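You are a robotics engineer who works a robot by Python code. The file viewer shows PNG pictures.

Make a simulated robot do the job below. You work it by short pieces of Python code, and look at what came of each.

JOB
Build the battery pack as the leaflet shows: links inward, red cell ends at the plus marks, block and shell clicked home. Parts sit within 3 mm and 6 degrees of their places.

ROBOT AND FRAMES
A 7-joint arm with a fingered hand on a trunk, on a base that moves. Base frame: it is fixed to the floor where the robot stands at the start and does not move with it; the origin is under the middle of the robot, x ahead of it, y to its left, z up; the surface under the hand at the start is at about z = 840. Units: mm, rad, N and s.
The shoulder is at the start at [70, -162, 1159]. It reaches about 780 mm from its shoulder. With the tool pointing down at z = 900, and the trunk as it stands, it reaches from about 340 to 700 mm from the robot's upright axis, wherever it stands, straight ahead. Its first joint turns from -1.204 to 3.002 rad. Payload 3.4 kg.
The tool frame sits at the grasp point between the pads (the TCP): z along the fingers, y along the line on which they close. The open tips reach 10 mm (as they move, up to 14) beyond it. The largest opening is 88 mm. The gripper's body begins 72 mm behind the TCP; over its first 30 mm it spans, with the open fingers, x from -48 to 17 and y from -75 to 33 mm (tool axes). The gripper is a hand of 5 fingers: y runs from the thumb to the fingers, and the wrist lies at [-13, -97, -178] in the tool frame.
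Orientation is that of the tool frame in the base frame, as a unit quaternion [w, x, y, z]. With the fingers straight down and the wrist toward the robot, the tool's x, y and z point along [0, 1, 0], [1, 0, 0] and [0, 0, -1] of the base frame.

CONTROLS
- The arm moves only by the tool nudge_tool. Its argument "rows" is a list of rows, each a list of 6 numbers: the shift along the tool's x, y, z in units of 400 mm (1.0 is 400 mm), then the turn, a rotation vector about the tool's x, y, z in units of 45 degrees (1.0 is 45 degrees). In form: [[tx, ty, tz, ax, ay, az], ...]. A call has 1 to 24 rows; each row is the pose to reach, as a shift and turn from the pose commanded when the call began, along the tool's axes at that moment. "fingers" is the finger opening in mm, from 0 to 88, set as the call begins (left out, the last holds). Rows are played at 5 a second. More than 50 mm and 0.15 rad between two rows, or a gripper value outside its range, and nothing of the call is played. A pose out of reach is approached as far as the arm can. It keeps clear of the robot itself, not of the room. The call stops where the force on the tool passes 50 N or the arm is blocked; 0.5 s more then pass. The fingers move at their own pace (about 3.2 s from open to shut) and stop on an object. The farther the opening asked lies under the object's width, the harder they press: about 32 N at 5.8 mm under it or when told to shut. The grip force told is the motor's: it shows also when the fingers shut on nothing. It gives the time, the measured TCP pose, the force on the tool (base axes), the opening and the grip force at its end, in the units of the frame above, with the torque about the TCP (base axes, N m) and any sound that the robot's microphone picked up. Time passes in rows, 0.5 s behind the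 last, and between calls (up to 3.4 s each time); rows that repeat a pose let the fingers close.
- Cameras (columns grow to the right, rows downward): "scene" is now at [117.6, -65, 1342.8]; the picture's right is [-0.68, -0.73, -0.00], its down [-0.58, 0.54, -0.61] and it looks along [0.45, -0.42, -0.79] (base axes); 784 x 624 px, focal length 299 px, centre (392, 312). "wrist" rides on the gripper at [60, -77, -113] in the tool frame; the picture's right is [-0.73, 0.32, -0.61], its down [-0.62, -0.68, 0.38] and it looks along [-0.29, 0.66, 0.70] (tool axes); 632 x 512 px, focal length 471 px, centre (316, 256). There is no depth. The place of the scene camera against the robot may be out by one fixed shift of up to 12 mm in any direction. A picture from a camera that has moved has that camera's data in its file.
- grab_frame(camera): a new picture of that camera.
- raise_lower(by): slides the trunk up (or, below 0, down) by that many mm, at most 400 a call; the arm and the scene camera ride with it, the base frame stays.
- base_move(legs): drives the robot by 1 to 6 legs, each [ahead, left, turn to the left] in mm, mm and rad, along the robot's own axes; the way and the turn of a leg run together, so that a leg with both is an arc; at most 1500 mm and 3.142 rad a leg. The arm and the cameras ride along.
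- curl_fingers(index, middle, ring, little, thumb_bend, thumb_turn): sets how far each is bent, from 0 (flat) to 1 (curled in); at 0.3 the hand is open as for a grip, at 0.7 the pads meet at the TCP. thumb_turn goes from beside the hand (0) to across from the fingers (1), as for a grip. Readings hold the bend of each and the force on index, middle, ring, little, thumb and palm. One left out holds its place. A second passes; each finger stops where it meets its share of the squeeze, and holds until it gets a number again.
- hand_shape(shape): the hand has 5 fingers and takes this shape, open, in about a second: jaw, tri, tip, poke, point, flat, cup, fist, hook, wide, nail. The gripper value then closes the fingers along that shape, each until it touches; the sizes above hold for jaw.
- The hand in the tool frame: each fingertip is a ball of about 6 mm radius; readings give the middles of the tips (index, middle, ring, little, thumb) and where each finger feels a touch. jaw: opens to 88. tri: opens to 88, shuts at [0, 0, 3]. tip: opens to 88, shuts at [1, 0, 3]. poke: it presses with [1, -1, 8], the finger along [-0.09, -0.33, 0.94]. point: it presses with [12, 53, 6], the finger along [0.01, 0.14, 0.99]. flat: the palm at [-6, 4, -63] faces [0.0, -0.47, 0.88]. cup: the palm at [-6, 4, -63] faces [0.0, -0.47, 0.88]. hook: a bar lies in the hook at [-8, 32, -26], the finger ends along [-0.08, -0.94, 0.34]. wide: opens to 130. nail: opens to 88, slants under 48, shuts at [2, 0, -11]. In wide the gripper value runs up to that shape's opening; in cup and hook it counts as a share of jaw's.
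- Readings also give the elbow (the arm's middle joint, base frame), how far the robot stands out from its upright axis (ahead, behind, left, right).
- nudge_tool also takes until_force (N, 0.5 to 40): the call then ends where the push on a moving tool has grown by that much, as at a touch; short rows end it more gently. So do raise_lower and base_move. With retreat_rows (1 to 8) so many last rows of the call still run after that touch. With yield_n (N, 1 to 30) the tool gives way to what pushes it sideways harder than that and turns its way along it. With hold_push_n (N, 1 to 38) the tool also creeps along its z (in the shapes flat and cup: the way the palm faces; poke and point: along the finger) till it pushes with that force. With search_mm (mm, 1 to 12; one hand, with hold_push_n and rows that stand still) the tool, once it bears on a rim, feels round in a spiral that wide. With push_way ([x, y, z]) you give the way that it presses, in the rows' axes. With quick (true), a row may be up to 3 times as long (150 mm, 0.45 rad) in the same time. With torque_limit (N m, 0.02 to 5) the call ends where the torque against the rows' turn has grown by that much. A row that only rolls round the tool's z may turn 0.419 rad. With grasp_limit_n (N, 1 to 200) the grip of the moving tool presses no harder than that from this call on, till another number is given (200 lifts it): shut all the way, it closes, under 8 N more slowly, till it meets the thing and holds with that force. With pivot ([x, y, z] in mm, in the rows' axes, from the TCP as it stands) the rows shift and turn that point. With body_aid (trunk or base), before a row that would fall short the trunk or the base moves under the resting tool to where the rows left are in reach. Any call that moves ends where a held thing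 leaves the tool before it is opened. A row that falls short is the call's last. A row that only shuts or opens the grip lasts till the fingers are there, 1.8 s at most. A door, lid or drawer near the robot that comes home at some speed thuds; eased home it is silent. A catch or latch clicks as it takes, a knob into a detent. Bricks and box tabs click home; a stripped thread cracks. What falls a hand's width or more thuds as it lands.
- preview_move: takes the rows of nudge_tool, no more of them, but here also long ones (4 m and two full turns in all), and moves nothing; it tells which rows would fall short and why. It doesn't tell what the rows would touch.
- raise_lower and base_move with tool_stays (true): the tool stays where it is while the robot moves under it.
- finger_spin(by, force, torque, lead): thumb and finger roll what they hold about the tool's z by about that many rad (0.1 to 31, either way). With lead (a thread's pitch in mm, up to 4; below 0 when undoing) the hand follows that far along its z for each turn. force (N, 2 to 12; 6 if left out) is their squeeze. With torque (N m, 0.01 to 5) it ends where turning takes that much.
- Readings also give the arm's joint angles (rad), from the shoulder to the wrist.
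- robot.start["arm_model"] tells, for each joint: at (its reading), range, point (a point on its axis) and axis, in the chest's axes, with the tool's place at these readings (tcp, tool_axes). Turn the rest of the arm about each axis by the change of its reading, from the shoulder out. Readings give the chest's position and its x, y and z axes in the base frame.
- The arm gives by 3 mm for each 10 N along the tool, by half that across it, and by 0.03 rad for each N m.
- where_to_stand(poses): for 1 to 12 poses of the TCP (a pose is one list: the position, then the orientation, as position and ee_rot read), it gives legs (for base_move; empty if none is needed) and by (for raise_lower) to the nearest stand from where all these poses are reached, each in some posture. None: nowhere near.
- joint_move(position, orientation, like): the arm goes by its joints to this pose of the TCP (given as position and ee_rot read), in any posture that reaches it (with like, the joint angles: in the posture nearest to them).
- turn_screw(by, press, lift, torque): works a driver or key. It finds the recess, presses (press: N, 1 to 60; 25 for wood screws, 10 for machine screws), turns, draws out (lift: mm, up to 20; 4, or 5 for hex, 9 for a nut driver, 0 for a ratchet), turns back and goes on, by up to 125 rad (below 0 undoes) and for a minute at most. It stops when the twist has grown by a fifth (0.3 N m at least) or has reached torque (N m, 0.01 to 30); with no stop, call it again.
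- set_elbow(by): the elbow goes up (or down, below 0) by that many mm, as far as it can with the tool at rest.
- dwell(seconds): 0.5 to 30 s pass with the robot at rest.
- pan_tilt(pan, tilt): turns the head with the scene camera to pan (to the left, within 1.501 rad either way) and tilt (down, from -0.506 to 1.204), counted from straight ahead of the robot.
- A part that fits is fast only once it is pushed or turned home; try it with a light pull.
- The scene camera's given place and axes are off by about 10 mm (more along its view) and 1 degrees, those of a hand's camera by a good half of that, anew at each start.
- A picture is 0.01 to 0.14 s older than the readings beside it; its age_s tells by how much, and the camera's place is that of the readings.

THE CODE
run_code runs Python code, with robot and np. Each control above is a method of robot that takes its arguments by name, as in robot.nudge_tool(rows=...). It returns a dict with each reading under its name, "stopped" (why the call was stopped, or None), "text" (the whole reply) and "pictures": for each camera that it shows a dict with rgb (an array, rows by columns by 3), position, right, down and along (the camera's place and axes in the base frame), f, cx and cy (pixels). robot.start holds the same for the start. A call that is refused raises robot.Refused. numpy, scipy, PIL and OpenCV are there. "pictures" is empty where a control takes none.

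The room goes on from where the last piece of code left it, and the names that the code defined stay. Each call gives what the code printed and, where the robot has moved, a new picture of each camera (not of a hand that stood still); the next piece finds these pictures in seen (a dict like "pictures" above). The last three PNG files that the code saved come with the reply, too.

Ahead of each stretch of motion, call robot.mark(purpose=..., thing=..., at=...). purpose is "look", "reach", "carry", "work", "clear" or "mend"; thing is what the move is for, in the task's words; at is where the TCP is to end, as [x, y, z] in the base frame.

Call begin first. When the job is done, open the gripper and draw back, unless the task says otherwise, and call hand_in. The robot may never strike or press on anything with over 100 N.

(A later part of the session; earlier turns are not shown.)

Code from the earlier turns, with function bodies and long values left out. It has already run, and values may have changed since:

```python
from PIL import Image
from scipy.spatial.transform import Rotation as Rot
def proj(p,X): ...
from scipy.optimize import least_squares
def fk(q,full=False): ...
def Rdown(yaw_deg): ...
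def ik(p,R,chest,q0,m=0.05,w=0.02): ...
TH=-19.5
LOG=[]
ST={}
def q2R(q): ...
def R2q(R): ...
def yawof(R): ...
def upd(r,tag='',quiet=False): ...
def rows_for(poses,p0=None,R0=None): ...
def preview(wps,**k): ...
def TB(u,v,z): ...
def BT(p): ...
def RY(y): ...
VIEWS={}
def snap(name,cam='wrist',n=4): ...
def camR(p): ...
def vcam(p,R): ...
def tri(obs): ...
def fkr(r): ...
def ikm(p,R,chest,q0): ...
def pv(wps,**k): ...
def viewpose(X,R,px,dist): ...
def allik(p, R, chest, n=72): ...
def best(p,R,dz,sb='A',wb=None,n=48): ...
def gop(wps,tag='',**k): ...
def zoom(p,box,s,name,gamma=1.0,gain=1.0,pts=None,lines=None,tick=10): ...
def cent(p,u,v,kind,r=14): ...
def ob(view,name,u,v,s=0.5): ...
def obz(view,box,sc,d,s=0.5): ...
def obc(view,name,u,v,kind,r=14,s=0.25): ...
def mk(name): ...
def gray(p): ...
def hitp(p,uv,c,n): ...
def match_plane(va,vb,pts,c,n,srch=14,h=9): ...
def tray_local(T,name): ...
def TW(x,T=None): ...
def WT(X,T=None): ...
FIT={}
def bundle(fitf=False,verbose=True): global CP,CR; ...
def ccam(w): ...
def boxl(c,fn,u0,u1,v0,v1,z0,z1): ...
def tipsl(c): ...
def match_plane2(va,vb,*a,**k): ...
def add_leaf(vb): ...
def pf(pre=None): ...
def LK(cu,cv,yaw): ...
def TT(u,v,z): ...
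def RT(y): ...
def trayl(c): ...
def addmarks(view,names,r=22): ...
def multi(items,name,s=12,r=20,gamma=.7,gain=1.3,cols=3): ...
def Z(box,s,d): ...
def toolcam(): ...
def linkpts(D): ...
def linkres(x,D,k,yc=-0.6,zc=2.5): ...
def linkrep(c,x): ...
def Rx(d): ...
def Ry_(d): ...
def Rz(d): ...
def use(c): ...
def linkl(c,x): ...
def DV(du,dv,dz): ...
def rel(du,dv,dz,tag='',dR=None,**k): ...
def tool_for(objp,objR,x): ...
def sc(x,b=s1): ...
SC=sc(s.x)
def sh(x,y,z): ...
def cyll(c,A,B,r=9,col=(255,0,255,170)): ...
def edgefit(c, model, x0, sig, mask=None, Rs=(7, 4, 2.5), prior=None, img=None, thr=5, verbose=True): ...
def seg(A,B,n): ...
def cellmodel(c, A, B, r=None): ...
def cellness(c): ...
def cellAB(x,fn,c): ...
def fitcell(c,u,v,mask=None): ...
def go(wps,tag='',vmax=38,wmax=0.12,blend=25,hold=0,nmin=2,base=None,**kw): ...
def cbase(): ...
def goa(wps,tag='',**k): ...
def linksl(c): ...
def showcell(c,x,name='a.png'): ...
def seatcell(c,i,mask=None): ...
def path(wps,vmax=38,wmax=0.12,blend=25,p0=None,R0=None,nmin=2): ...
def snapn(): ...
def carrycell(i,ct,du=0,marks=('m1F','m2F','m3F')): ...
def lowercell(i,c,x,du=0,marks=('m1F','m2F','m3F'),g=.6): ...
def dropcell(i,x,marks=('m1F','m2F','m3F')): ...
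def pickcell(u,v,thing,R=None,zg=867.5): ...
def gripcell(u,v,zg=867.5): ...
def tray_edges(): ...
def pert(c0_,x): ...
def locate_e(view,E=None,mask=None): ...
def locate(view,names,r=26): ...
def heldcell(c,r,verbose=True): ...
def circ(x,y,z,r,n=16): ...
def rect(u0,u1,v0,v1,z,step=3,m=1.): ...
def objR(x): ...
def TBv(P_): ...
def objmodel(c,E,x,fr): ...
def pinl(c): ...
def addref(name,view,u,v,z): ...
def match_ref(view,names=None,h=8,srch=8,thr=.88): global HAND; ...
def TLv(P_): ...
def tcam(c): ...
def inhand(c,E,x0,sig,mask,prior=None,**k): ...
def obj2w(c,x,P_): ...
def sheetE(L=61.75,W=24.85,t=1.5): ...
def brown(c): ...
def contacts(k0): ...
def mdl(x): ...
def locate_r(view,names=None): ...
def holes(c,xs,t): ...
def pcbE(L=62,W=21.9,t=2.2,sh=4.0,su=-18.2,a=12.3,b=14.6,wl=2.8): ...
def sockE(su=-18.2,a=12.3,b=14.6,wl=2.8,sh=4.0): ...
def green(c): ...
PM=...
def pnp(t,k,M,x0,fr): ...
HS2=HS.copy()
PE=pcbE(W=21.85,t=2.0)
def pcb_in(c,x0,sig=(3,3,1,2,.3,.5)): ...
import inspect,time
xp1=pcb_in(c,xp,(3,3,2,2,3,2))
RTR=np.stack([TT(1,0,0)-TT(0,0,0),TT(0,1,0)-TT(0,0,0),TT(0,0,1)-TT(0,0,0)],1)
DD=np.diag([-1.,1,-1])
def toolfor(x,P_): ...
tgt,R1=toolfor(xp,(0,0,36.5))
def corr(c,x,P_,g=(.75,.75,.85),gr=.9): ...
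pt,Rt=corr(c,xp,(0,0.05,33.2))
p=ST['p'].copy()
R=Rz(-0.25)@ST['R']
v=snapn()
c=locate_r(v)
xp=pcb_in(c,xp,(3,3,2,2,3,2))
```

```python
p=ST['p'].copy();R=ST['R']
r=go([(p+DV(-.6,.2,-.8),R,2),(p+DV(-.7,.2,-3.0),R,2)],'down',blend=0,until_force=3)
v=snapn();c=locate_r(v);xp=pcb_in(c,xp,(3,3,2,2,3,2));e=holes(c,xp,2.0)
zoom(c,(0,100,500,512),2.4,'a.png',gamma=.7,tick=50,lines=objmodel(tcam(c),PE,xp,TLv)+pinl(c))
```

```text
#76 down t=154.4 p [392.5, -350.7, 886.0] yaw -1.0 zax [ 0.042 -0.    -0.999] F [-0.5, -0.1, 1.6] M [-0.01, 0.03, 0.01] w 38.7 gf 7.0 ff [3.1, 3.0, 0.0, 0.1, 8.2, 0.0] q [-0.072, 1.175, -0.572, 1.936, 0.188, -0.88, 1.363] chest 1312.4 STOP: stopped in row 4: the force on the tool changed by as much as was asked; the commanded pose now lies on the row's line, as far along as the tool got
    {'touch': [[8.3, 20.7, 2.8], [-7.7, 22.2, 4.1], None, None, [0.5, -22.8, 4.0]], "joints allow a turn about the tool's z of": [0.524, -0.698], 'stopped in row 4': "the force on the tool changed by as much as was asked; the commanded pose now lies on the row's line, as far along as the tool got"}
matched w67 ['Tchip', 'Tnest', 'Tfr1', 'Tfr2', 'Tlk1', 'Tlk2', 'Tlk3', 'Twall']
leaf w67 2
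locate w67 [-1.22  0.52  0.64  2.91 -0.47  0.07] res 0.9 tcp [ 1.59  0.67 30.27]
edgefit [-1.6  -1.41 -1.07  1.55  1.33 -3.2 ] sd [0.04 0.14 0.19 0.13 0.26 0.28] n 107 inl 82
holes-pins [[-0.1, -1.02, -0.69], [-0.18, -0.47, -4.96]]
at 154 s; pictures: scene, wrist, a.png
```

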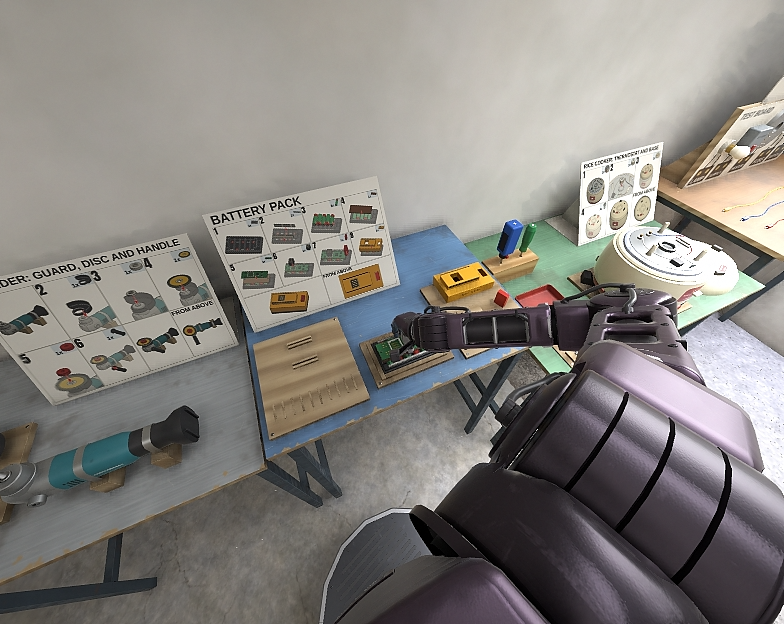

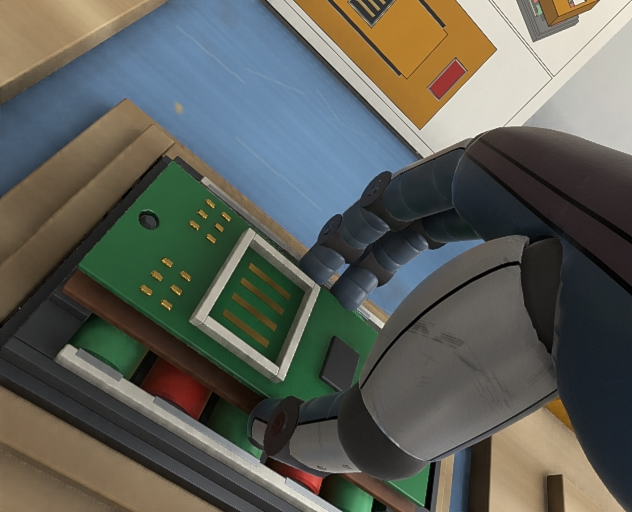

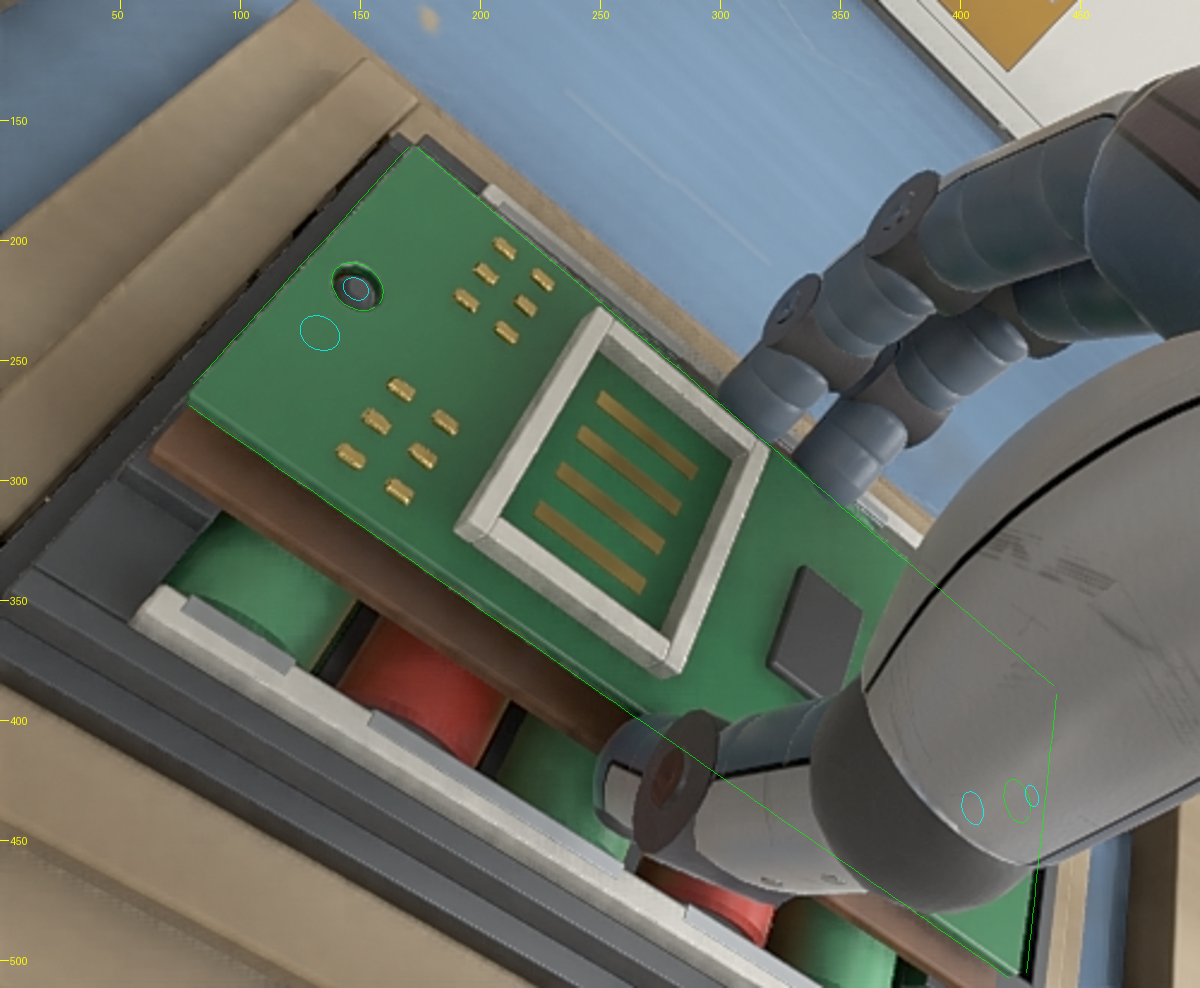

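```python
for i in(-3,-2,-1): print(LOG[i]['r']['fingertips'],LOG[i]['r']['bend'])
for t in c['tips'][[0,1,4]]: print(WT(c['tp']+c['tR']@t).round(1))
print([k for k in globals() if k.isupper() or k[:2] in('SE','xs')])
try: print(np.vstack(SE).min(0),np.vstack(SE).max(0))
except Exception as ex: print(ex)
for n,f in(('w66','a.png'),('w67','b.png')):
    cc=FIT[n];zoom(cc,(40,150,200,330),6,f,gamma=.6,tick=10,lines=pinl(cc)+boxl(cc,TT,-62,62,-22,22,21.3,21.3))
zoom(c,(200,360,460,512),5,'c.png',gamma=.6,tick=10,lines=tipsl(c)+boxl(c,TT,-62,62,-22,22,21.3,21.3))
```

```text
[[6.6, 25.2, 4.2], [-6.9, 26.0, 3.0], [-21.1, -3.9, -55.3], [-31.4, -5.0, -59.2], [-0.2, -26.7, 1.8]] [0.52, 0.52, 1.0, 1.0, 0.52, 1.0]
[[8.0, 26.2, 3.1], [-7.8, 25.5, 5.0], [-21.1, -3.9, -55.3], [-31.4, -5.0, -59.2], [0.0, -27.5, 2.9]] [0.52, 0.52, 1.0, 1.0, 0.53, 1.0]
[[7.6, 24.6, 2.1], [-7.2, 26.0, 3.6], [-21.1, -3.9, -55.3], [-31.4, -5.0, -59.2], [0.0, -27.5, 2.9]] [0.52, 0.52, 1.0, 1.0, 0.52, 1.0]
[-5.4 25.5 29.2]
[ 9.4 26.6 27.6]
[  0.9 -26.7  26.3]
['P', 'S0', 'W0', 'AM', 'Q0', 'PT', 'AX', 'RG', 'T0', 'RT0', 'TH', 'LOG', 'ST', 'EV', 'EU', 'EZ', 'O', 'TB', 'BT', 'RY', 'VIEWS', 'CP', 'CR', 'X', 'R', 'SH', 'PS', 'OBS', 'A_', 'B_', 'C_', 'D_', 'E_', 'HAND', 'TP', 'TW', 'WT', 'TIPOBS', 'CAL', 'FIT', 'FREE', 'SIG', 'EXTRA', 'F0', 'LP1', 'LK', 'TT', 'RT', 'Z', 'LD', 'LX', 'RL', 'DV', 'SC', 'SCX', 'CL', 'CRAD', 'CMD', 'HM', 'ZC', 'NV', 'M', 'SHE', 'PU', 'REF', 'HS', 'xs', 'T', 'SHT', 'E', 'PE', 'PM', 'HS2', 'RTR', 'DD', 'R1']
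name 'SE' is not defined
at 154 s; pictures: a.png, b.png, c.png
```

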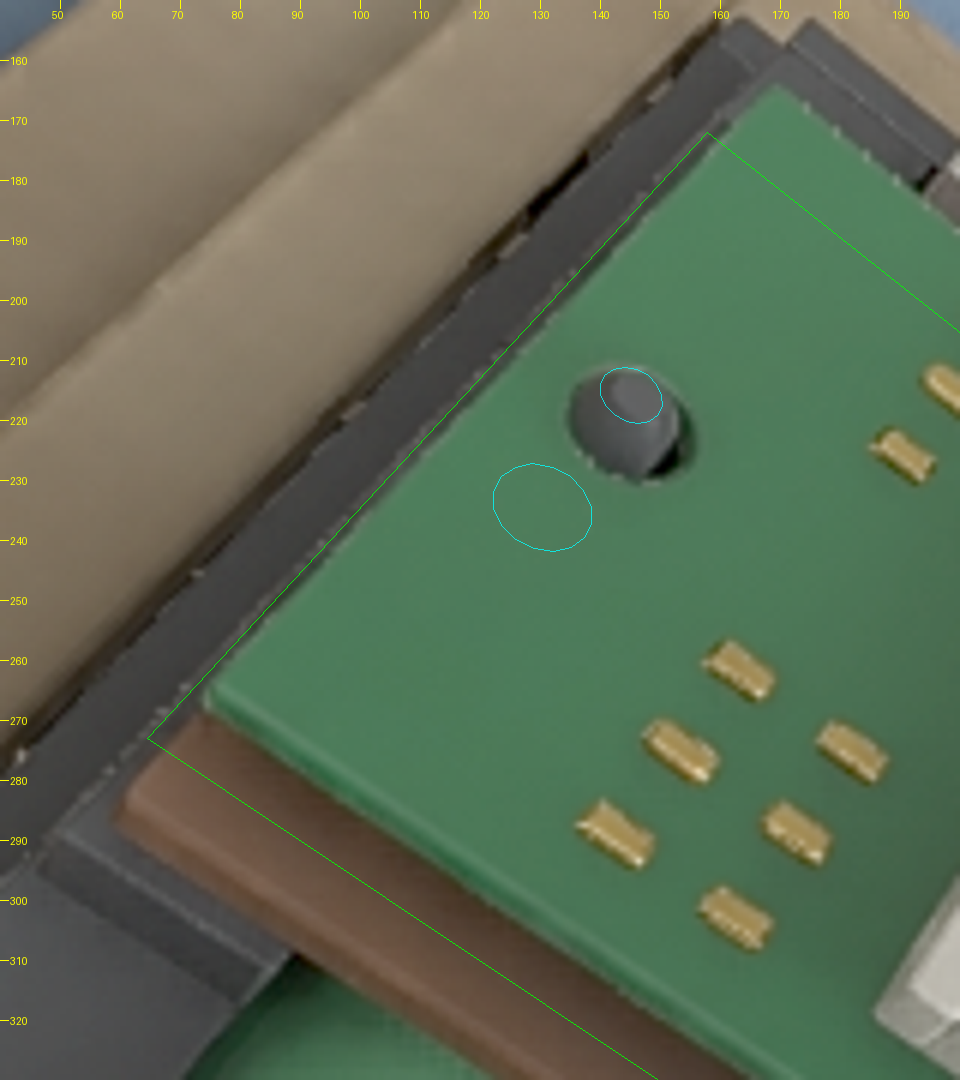

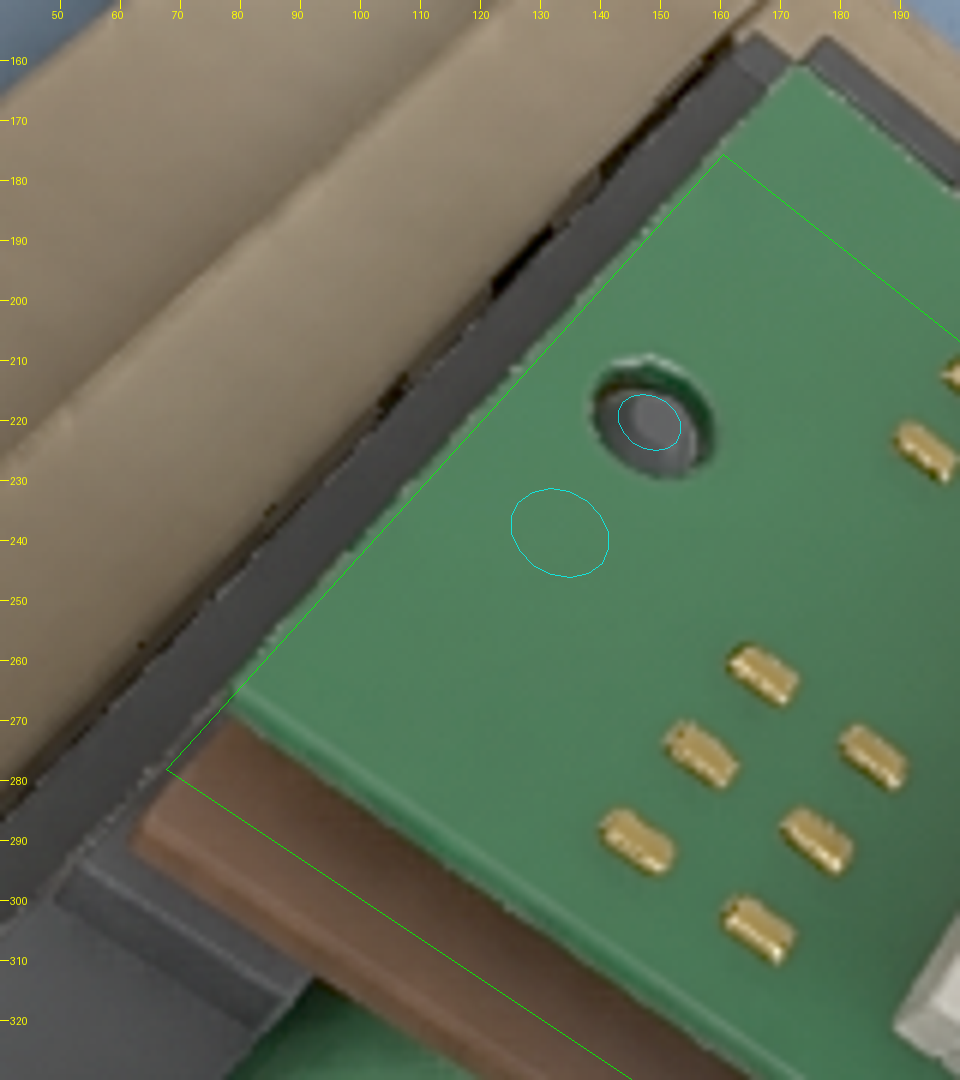

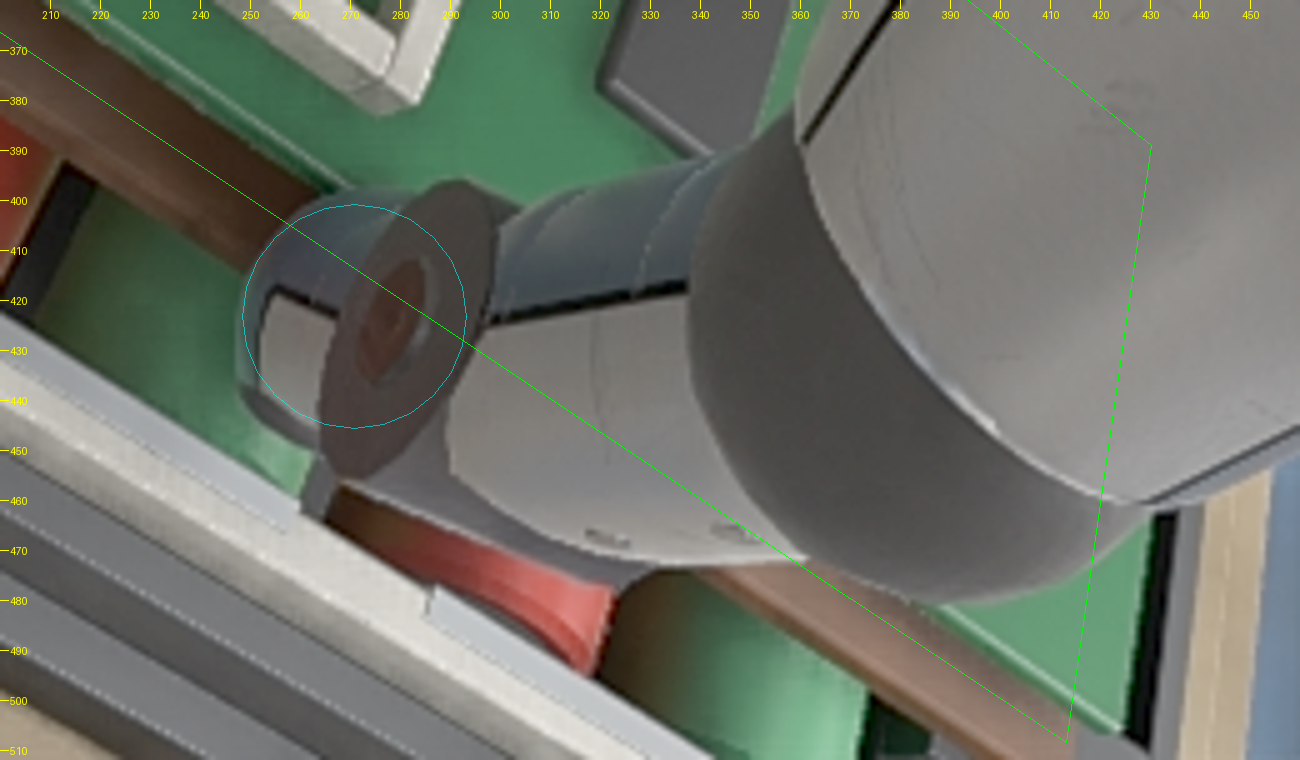

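```python
def RV(a,b,cc): return Rot.from_rotvec(RTR@np.radians([a,b,cc])).as_matrix()
r=rel(0,0.2,0,'level',dR=RV(0,-2.0,0))
v=snapn();c=locate_r(v);xp=pcb_in(c,xp,(3,3,2,2,3,2));e=holes(c,xp,2.0)
if e[:,2].max()<-1.2:
    robot.mark(purpose='clear',thing='circuit board',at=ST['p'].round(1).tolist())
    r=rel(0,0,0.5,'release',fingers=54)
    v=snapn();c=locate_r(v)
zoom(c,(0,100,500,512),2.4,'a.png',gamma=.7,tick=50,lines=objmodel(c,PE,np.array([0,0,23.2,0,0,0.]),TW)+pinl(c))
```

```text
#77 level t=154.8 p [392.3, -350.7, 886.2] yaw -0.9 zax [ 0.037 -0.028 -0.999] F [0.0, 0.4, 1.5] M [0.05, 0.02, 0.0] w 38.7 gf 7.4 ff [3.3, 3.1, 0.0, 0.1, 8.0, 0.0] q [-0.061, 1.162, -0.579, 1.944, 0.171, -0.92, 1.351] chest 1312.4 STOP: None
    {'touch': [[8.6, 20.8, 3.1], [-8.0, 22.1, 4.2], None, None, [0.4, -23.3, 4.5]], "joints allow a turn about the tool's z of": [0.524, -0.698]}
matched w68 ['Tchip', 'Tnest', 'Tfr1', 'Tfr2', 'Tlk1', 'Tlk2', 'Twall']
leaf w68 2
locate w68 [-1.11  0.65  0.54  6.86 -0.35 -0.45] res 1.05 tcp [ 1.74  0.29 30.75]
edgefit [-1.51 -0.99 -1.55  1.26  1.45 -2.59] sd [0.04 0.13 0.19 0.13 0.24 0.27] n 104 inl 82
holes-pins [[0.19, -0.64, -1.99], [0.18, -0.69, -3.73]]
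#78 release t=156.2 p [392.2, -350.7, 885.6] yaw -1.1 zax [ 0.039 -0.031 -0.999] F [-0.2, -0.4, 0.0] M [0.0, 0.03, 0.0] w 53.5 gf 0.1 ff [0.0, 0.0, 0.0, 0.0, 0.1, 0.0] q [-0.063, 1.161, -0.579, 1.944, 0.168, -0.918, 1.351] chest 1312.4 STOP: None
    {"joints allow a turn about the tool's z of": [0.524, -0.698]}
matched w69 ['Tchip', 'Tnest', 'Tfr1', 'Tfr2', 'Tlk1', 'Tlk3', 'Twall']
leaf w69 2
locate w69 [-0.22  0.66  0.41  3.06 -0.    1.51] res 1.27 tcp [ 1.78  0.55 29.7 ]
at 156 s; pictures: scene, wrist, a.png
```

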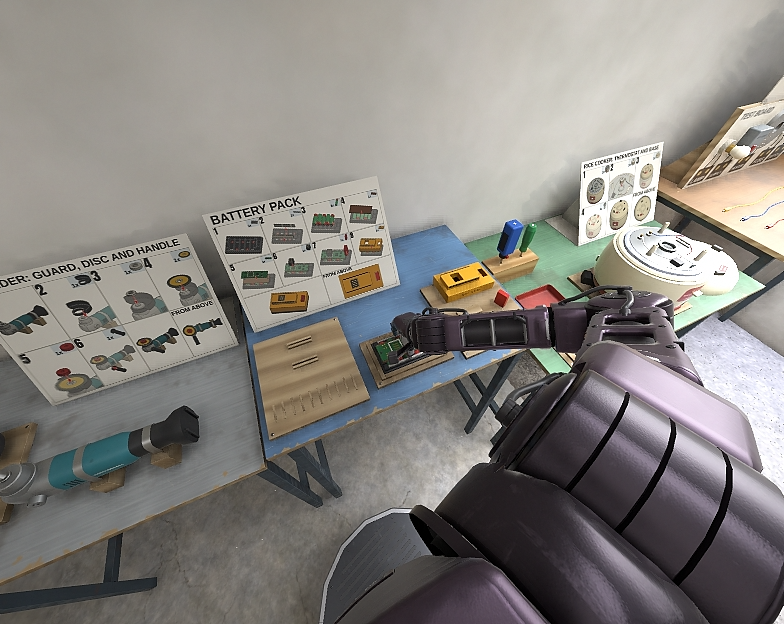

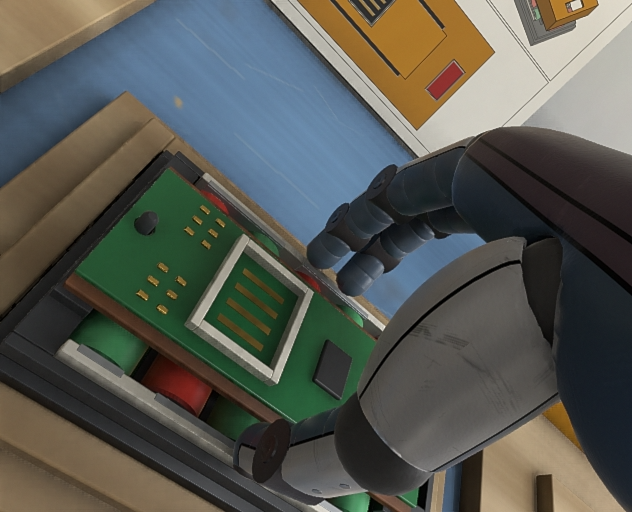

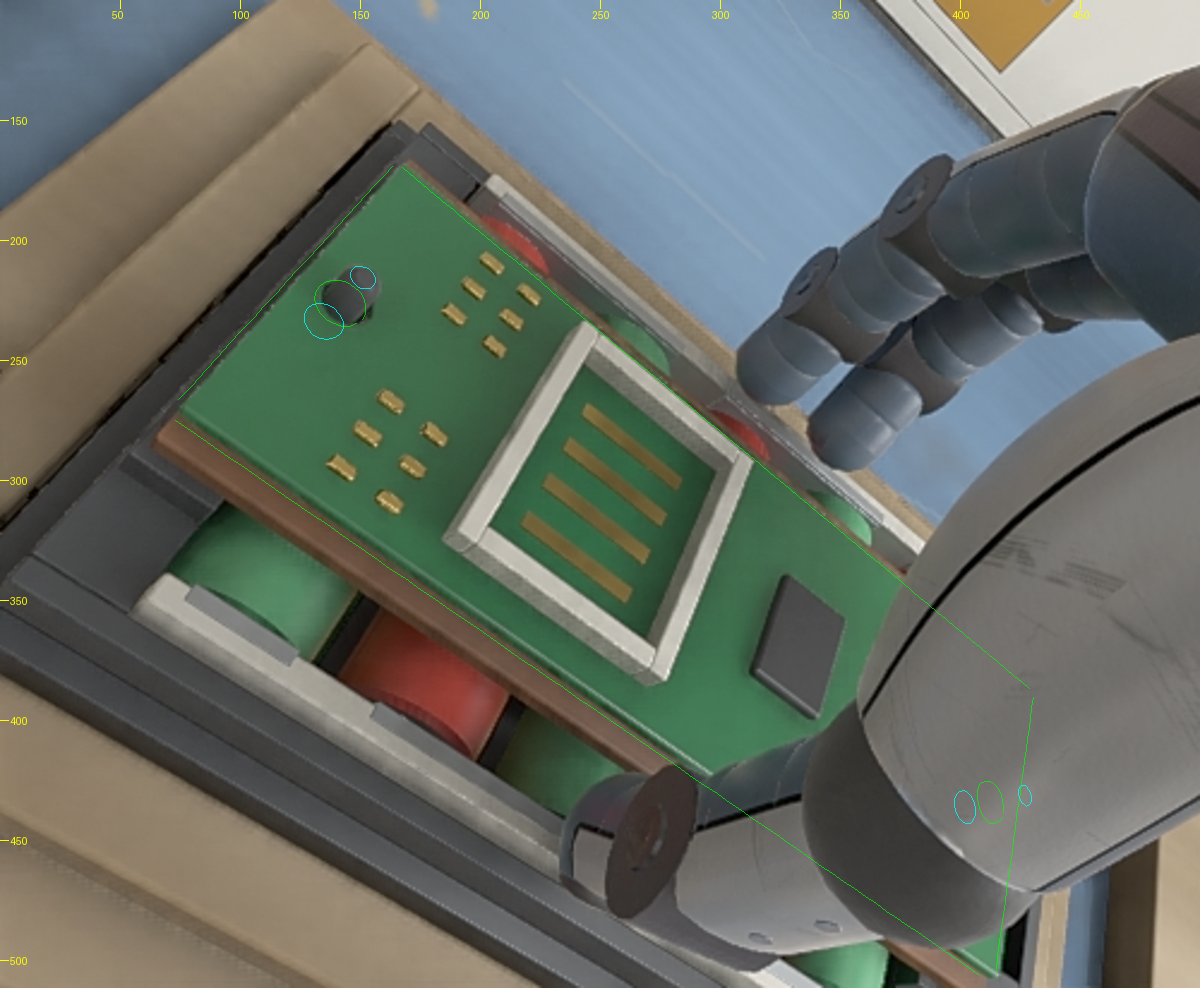

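```python
xb=edgefit(c,lambda x:objmodel(c,PE,x,TW),np.array([0.3,0.3,23.6,0,0,0.]),np.array([1,1,1.5,1,1,1.]),mask=HS2,img=green(c),Rs=(4,3,2))
print(PM)
ims=[Image.fromarray(VIEWS['w%d'%i]['rgb']) for i in (47,48,49,50,56,57)]
W=Image.new('RGB',(632*3,1024))
for i,im in enumerate(ims): W.paste(im,(632*(i%3),512*(i//3)))
W.save('a.png')
zoom(SC,(480,270,560,340),14,'b.png',gamma=.7,tick=10)
print(list(VIEWS))
```

```text
edgefit [ 0.46 -0.07 24.13 -0.01  0.31 -1.29] sd [0.03 0.12 0.17 0.1  0.16 0.18] n 116 inl 105
{'NL': (-62, -21.85, 0), 'FL': (-62, 21.85, 0), 'hL': (-56.25, 0, 0), 'NR': (62, -21.85, 0), 'FR': (62, 21.85, 0), 'hR': (56.25, 0, 0), 'oFL': (-33.2, 17.4, 4.6), 'oFR': (-3.2, 17.4, 4.6), 'oNR': (-3.2, -17.4, 4.6), 'oNL': (-33.2, -17.4, 4.6)}
['w0', 's0', 'w1', 's1', 'w2', 's2', 'w3', 'w4', 's4', 'w5', 'w6', 'w7', 'w8', 'w9', 'w10', 'w11', 'w12', 'w13', 'w14', 'w15', 'w16', 'w17', 'w18', 'w19', 'w20', 'w21', 'w22', 'w23', 'w24', 'w25', 'w26', 'w27', 'w28', 'w29', 'w30', 'w31', 'w32', 'w33', 'w34', 'w35', 'w36', 'w37', 'w38', 'w39', 'w40', 'w41', 'w42', 'w43', 'w44', 'w45', 'w46', 'w47', 's5', 'w48', 'w49', 'w50', 'w51', 'w52', 'w53', 'w54', 'w55', 'w56', 'w57', 'w58', 'w59', 's6', 'w60', 'w61', 'w62', 'w63', 'w64', 'w65', 'w66', 'w67', 'w68', 'w69']
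at 156 s; pictures: a.png, b.png
```

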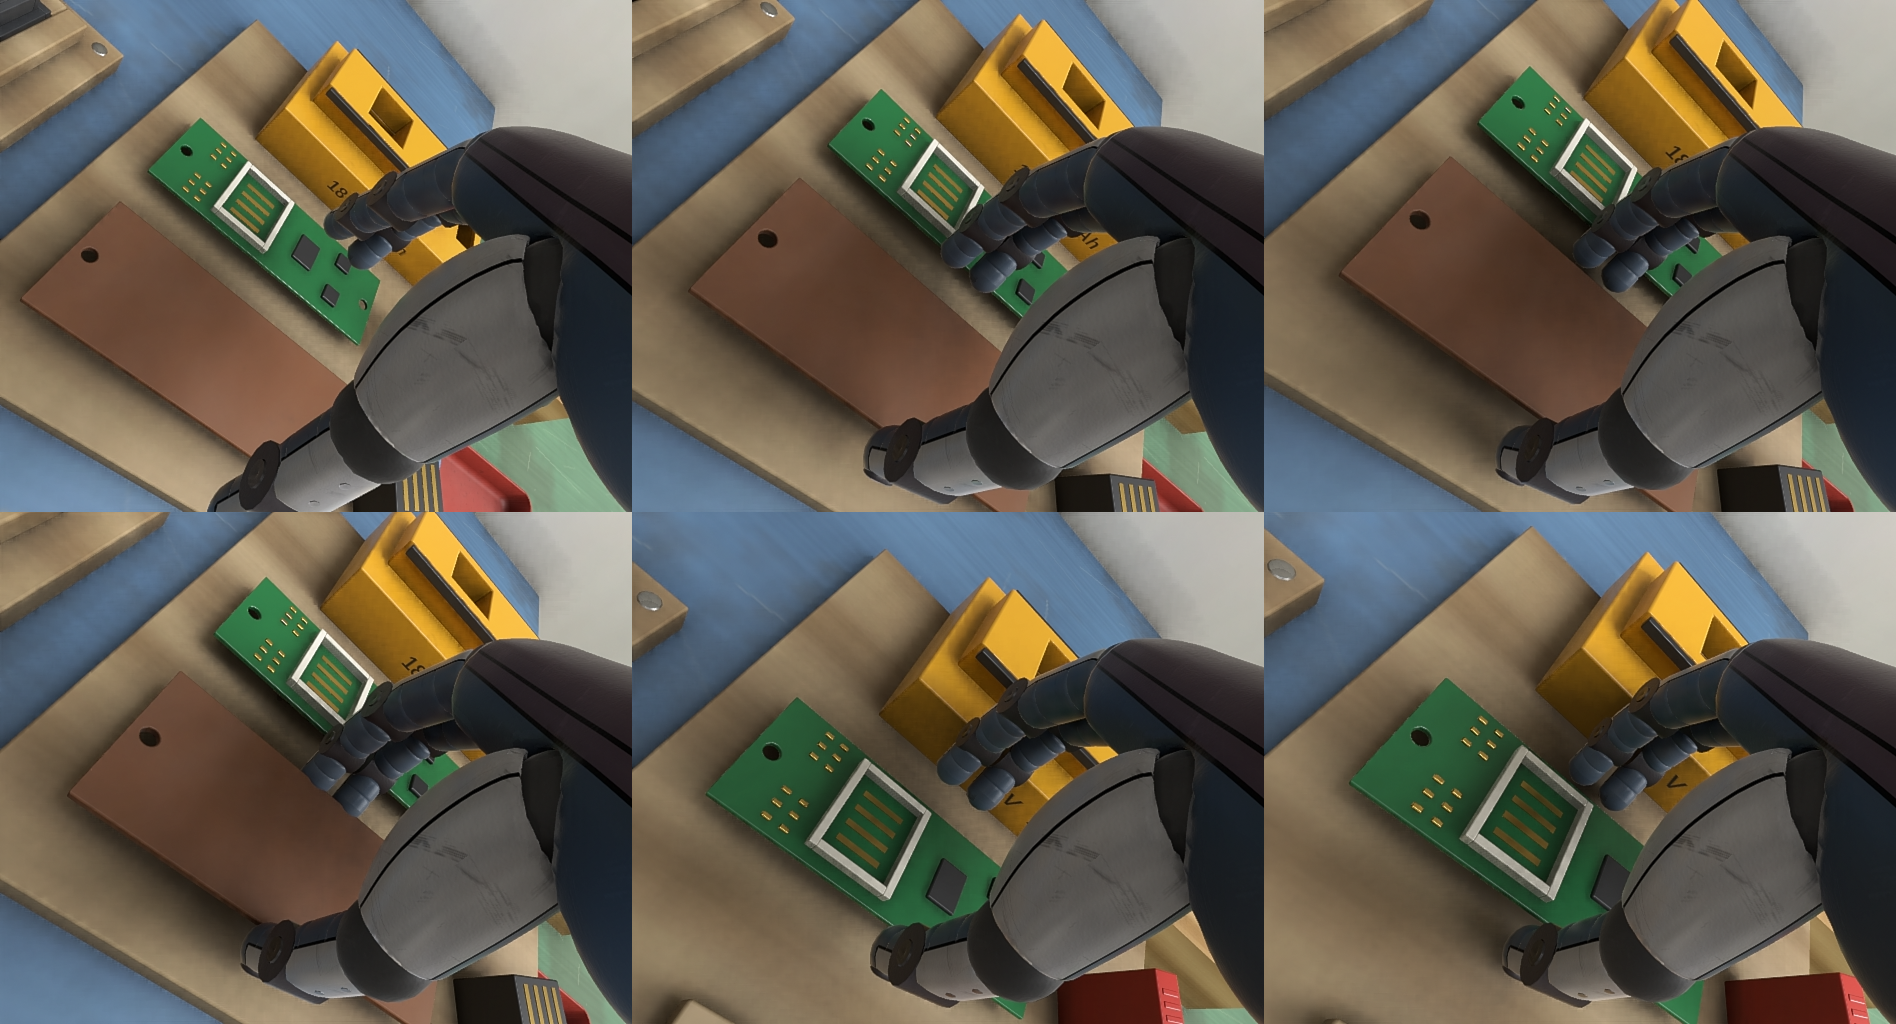

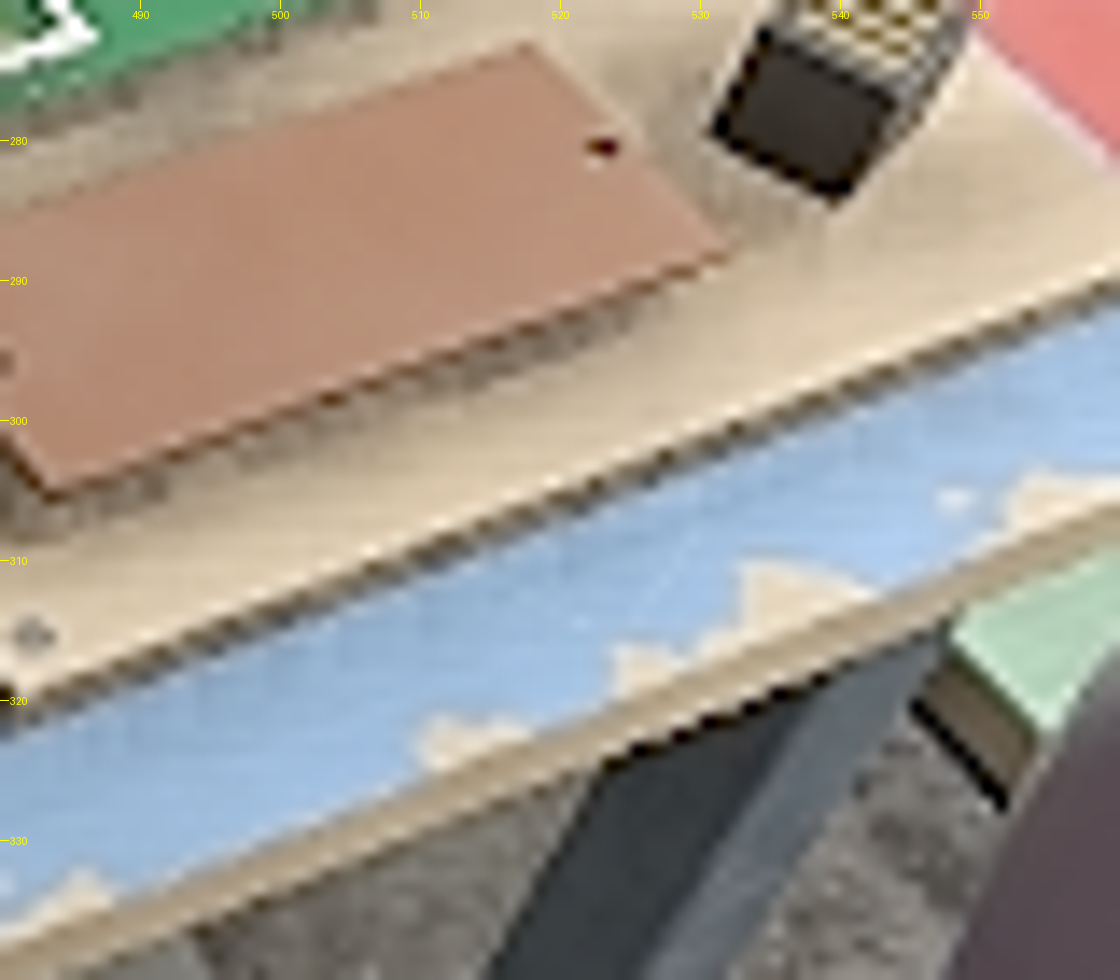

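```python
zoom(SC,(505,235,565,295),16,'a.png',gamma=.7,tick=5)
c48=FIT.get('w48') or ccam(VIEWS['w48']);c50=FIT.get('w50') or ccam(VIEWS['w50']);c47=FIT.get('w47') or ccam(VIEWS['w47'])
zoom(c50,(440,450,550,512),10,'b.png',gamma=.6,tick=10)
zoom(c47,(345,450,455,512),10,'c.png',gamma=.6,tick=10)
```

```text
at 156 s; pictures: a.png, b.png, c.png
```

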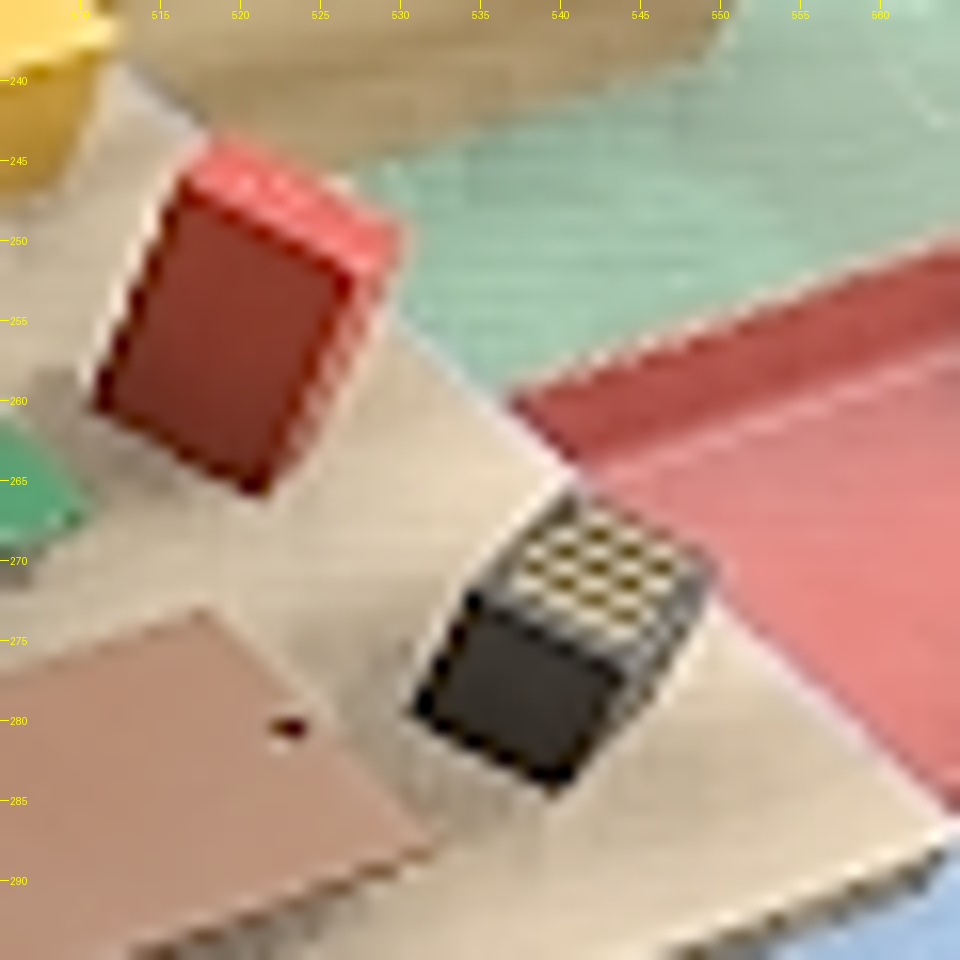

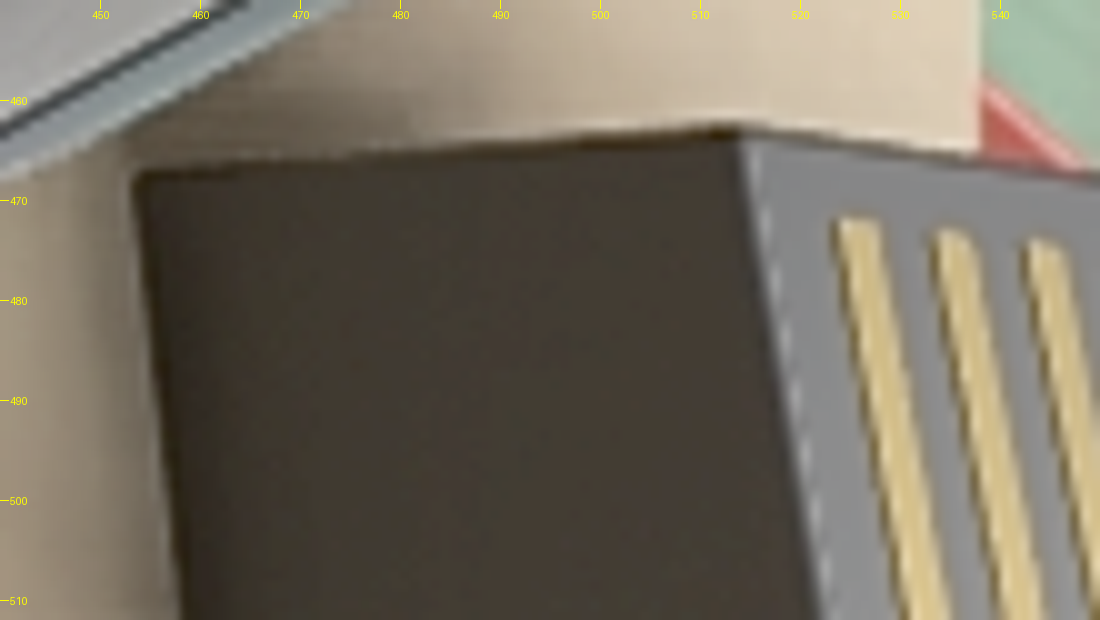

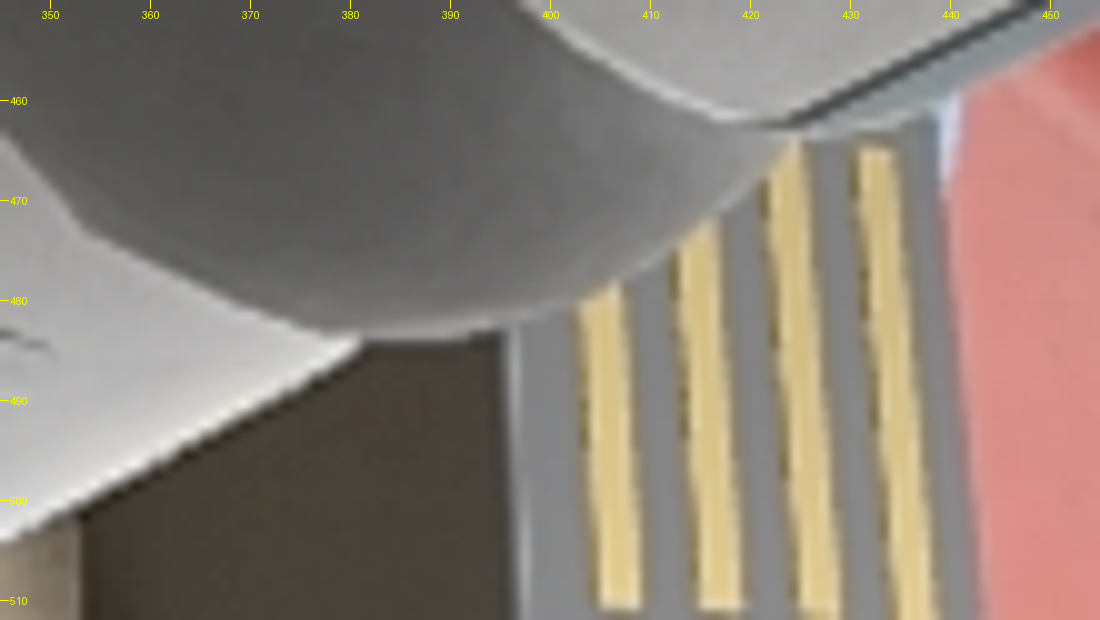

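```python
def boxC(x,a,b,h):
    # corners: name = (sx,sy,top)
    return {(i,j,k):x[:3]+objR(x)@np.array([i*a/2,j*b/2,k*h]) for i in(-1,1) for j in(-1,1) for k in(0,1)}
def dline(q,a,b): d=(b-a)/np.linalg.norm(b-a);return (q-a)[0]*d[1]-(q-a)[1]*d[0]
# block local: x along stripes (heading about -71 deg: +x toward the robot), -y face is the left face
def res(y):
    x=np.array([y[0],y[1],851.7,y[2],0,0]);C={k:TBv(np.array([w]))[0] for k,w in boxC(x,*y[3:6]).items()}
    pj=lambda cc,k:proj(cc,C[k]);o=[]
    for k,uv in {(-1,-1,0):(530.4,279.7),(1,-1,0):(539.7,284.8),(-1,-1,1):(534.6,271.6),(1,-1,1):(544.3,276.8),(-1,1,1):(540.4,265.4),(1,1,1):(549.8,270.3)}.items(): o+=list((pj(SC,k)+y[6:8]-uv)/.5)
    o+=list(y[6:8]/1.)
    o+=list((pj(c50,(-1,-1,0))-(453.2,467))/1.)+list((pj(c50,(-1,-1,1))-(514,462.3))/1.)
    for cc,q,a,b in[(c50,(458,510),(-1,-1,0),(1,-1,0)),(c50,(521.5,510),(-1,-1,1),(1,-1,1)),(c50,(550,467),(-1,-1,1),(-1,1,1)),(c47,(353.2,508),(-1,-1,0),(1,-1,0)),(c47,(395.3,485),(-1,-1,1),(1,-1,1)),(c47,(396.5,510),(-1,-1,1),(1,-1,1)),(c47,(438.8,463),(-1,1,1),(1,1,1)),(c47,(443.3,510),(-1,1,1),(1,1,1))]:
        o.append(dline(np.array(q),pj(cc,a),pj(cc,b))/1.)
    return np.array(o)
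s=least_squares(res,[315,-20,-71,24,28,28,0,0]);print(s.x.round(2),s.fun.round(1));BK=s.x
cc=FIT['w69'];zoom(cc,(280,0,520,150),5,'a.png',gamma=.8,tick=20)
best_=None
for n in VIEWS:
    if n[0]=='w': print(n,BT(VIEWS[n]['tp']).round(0),round(yawof(VIEWS[n]['tR'])-TH),end=' | ')
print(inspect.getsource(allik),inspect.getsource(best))
```

```text
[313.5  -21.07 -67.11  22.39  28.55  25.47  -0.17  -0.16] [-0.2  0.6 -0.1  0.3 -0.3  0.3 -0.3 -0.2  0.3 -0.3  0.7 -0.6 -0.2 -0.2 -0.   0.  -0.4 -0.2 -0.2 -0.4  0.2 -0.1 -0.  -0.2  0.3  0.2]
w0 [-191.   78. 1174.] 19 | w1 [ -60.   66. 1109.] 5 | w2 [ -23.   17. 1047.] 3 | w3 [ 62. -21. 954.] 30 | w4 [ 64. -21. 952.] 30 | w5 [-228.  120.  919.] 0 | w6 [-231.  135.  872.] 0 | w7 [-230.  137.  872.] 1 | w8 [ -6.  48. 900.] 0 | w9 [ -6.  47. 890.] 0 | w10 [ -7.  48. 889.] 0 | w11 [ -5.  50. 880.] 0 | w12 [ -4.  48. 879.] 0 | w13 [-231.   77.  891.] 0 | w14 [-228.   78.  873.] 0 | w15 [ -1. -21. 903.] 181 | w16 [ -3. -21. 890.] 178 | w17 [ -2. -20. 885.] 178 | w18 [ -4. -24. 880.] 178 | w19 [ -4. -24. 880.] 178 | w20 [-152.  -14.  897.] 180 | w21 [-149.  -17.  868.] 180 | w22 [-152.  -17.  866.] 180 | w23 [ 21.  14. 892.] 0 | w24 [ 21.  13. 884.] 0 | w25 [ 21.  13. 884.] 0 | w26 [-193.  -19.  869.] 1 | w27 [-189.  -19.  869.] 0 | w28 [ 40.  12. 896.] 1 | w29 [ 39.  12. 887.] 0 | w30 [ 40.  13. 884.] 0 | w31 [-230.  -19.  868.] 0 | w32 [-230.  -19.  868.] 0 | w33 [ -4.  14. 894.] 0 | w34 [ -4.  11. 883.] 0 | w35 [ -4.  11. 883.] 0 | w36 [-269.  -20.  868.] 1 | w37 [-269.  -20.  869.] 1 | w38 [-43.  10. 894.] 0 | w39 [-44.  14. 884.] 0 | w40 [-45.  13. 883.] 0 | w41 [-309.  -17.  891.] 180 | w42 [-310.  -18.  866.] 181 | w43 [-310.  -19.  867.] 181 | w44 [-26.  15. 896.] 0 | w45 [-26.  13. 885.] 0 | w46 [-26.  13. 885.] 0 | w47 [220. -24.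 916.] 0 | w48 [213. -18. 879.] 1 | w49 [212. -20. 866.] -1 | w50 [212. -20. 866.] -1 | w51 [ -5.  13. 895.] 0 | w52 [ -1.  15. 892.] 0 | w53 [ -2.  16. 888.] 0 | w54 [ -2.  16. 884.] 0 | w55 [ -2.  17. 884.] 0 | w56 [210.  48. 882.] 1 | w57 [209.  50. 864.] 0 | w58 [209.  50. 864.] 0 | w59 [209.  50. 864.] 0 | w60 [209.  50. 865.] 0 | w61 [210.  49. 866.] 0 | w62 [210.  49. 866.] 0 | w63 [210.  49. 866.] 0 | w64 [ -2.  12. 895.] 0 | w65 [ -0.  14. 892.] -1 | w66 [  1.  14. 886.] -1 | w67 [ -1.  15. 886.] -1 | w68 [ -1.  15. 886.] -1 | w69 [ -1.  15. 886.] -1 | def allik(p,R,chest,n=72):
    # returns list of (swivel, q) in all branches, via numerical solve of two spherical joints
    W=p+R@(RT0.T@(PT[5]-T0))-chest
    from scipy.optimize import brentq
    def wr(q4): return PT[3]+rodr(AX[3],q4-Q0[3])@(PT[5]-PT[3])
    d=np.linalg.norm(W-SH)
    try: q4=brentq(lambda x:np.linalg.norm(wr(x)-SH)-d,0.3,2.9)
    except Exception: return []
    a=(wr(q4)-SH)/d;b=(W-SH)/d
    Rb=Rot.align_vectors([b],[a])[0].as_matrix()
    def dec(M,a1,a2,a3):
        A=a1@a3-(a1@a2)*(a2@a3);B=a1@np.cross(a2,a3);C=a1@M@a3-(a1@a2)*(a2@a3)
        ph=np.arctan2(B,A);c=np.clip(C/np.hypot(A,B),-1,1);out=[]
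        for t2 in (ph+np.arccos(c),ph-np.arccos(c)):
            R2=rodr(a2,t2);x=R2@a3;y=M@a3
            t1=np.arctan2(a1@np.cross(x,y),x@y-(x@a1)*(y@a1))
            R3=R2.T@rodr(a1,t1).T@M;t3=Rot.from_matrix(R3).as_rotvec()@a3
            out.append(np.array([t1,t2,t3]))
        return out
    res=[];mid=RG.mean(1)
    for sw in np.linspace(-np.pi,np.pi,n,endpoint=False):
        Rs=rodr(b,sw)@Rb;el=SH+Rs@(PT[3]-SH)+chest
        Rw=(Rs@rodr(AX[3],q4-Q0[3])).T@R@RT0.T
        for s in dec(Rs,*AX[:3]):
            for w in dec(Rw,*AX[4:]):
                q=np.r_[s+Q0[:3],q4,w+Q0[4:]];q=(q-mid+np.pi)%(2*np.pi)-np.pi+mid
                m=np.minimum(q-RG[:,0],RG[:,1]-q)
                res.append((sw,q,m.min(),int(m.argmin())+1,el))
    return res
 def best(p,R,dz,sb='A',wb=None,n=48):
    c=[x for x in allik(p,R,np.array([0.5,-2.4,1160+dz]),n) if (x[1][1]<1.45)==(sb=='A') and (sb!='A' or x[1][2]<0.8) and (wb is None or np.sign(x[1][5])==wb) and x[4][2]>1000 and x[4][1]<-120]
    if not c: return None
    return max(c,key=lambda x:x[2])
at 156 s; pictures: a.png
```

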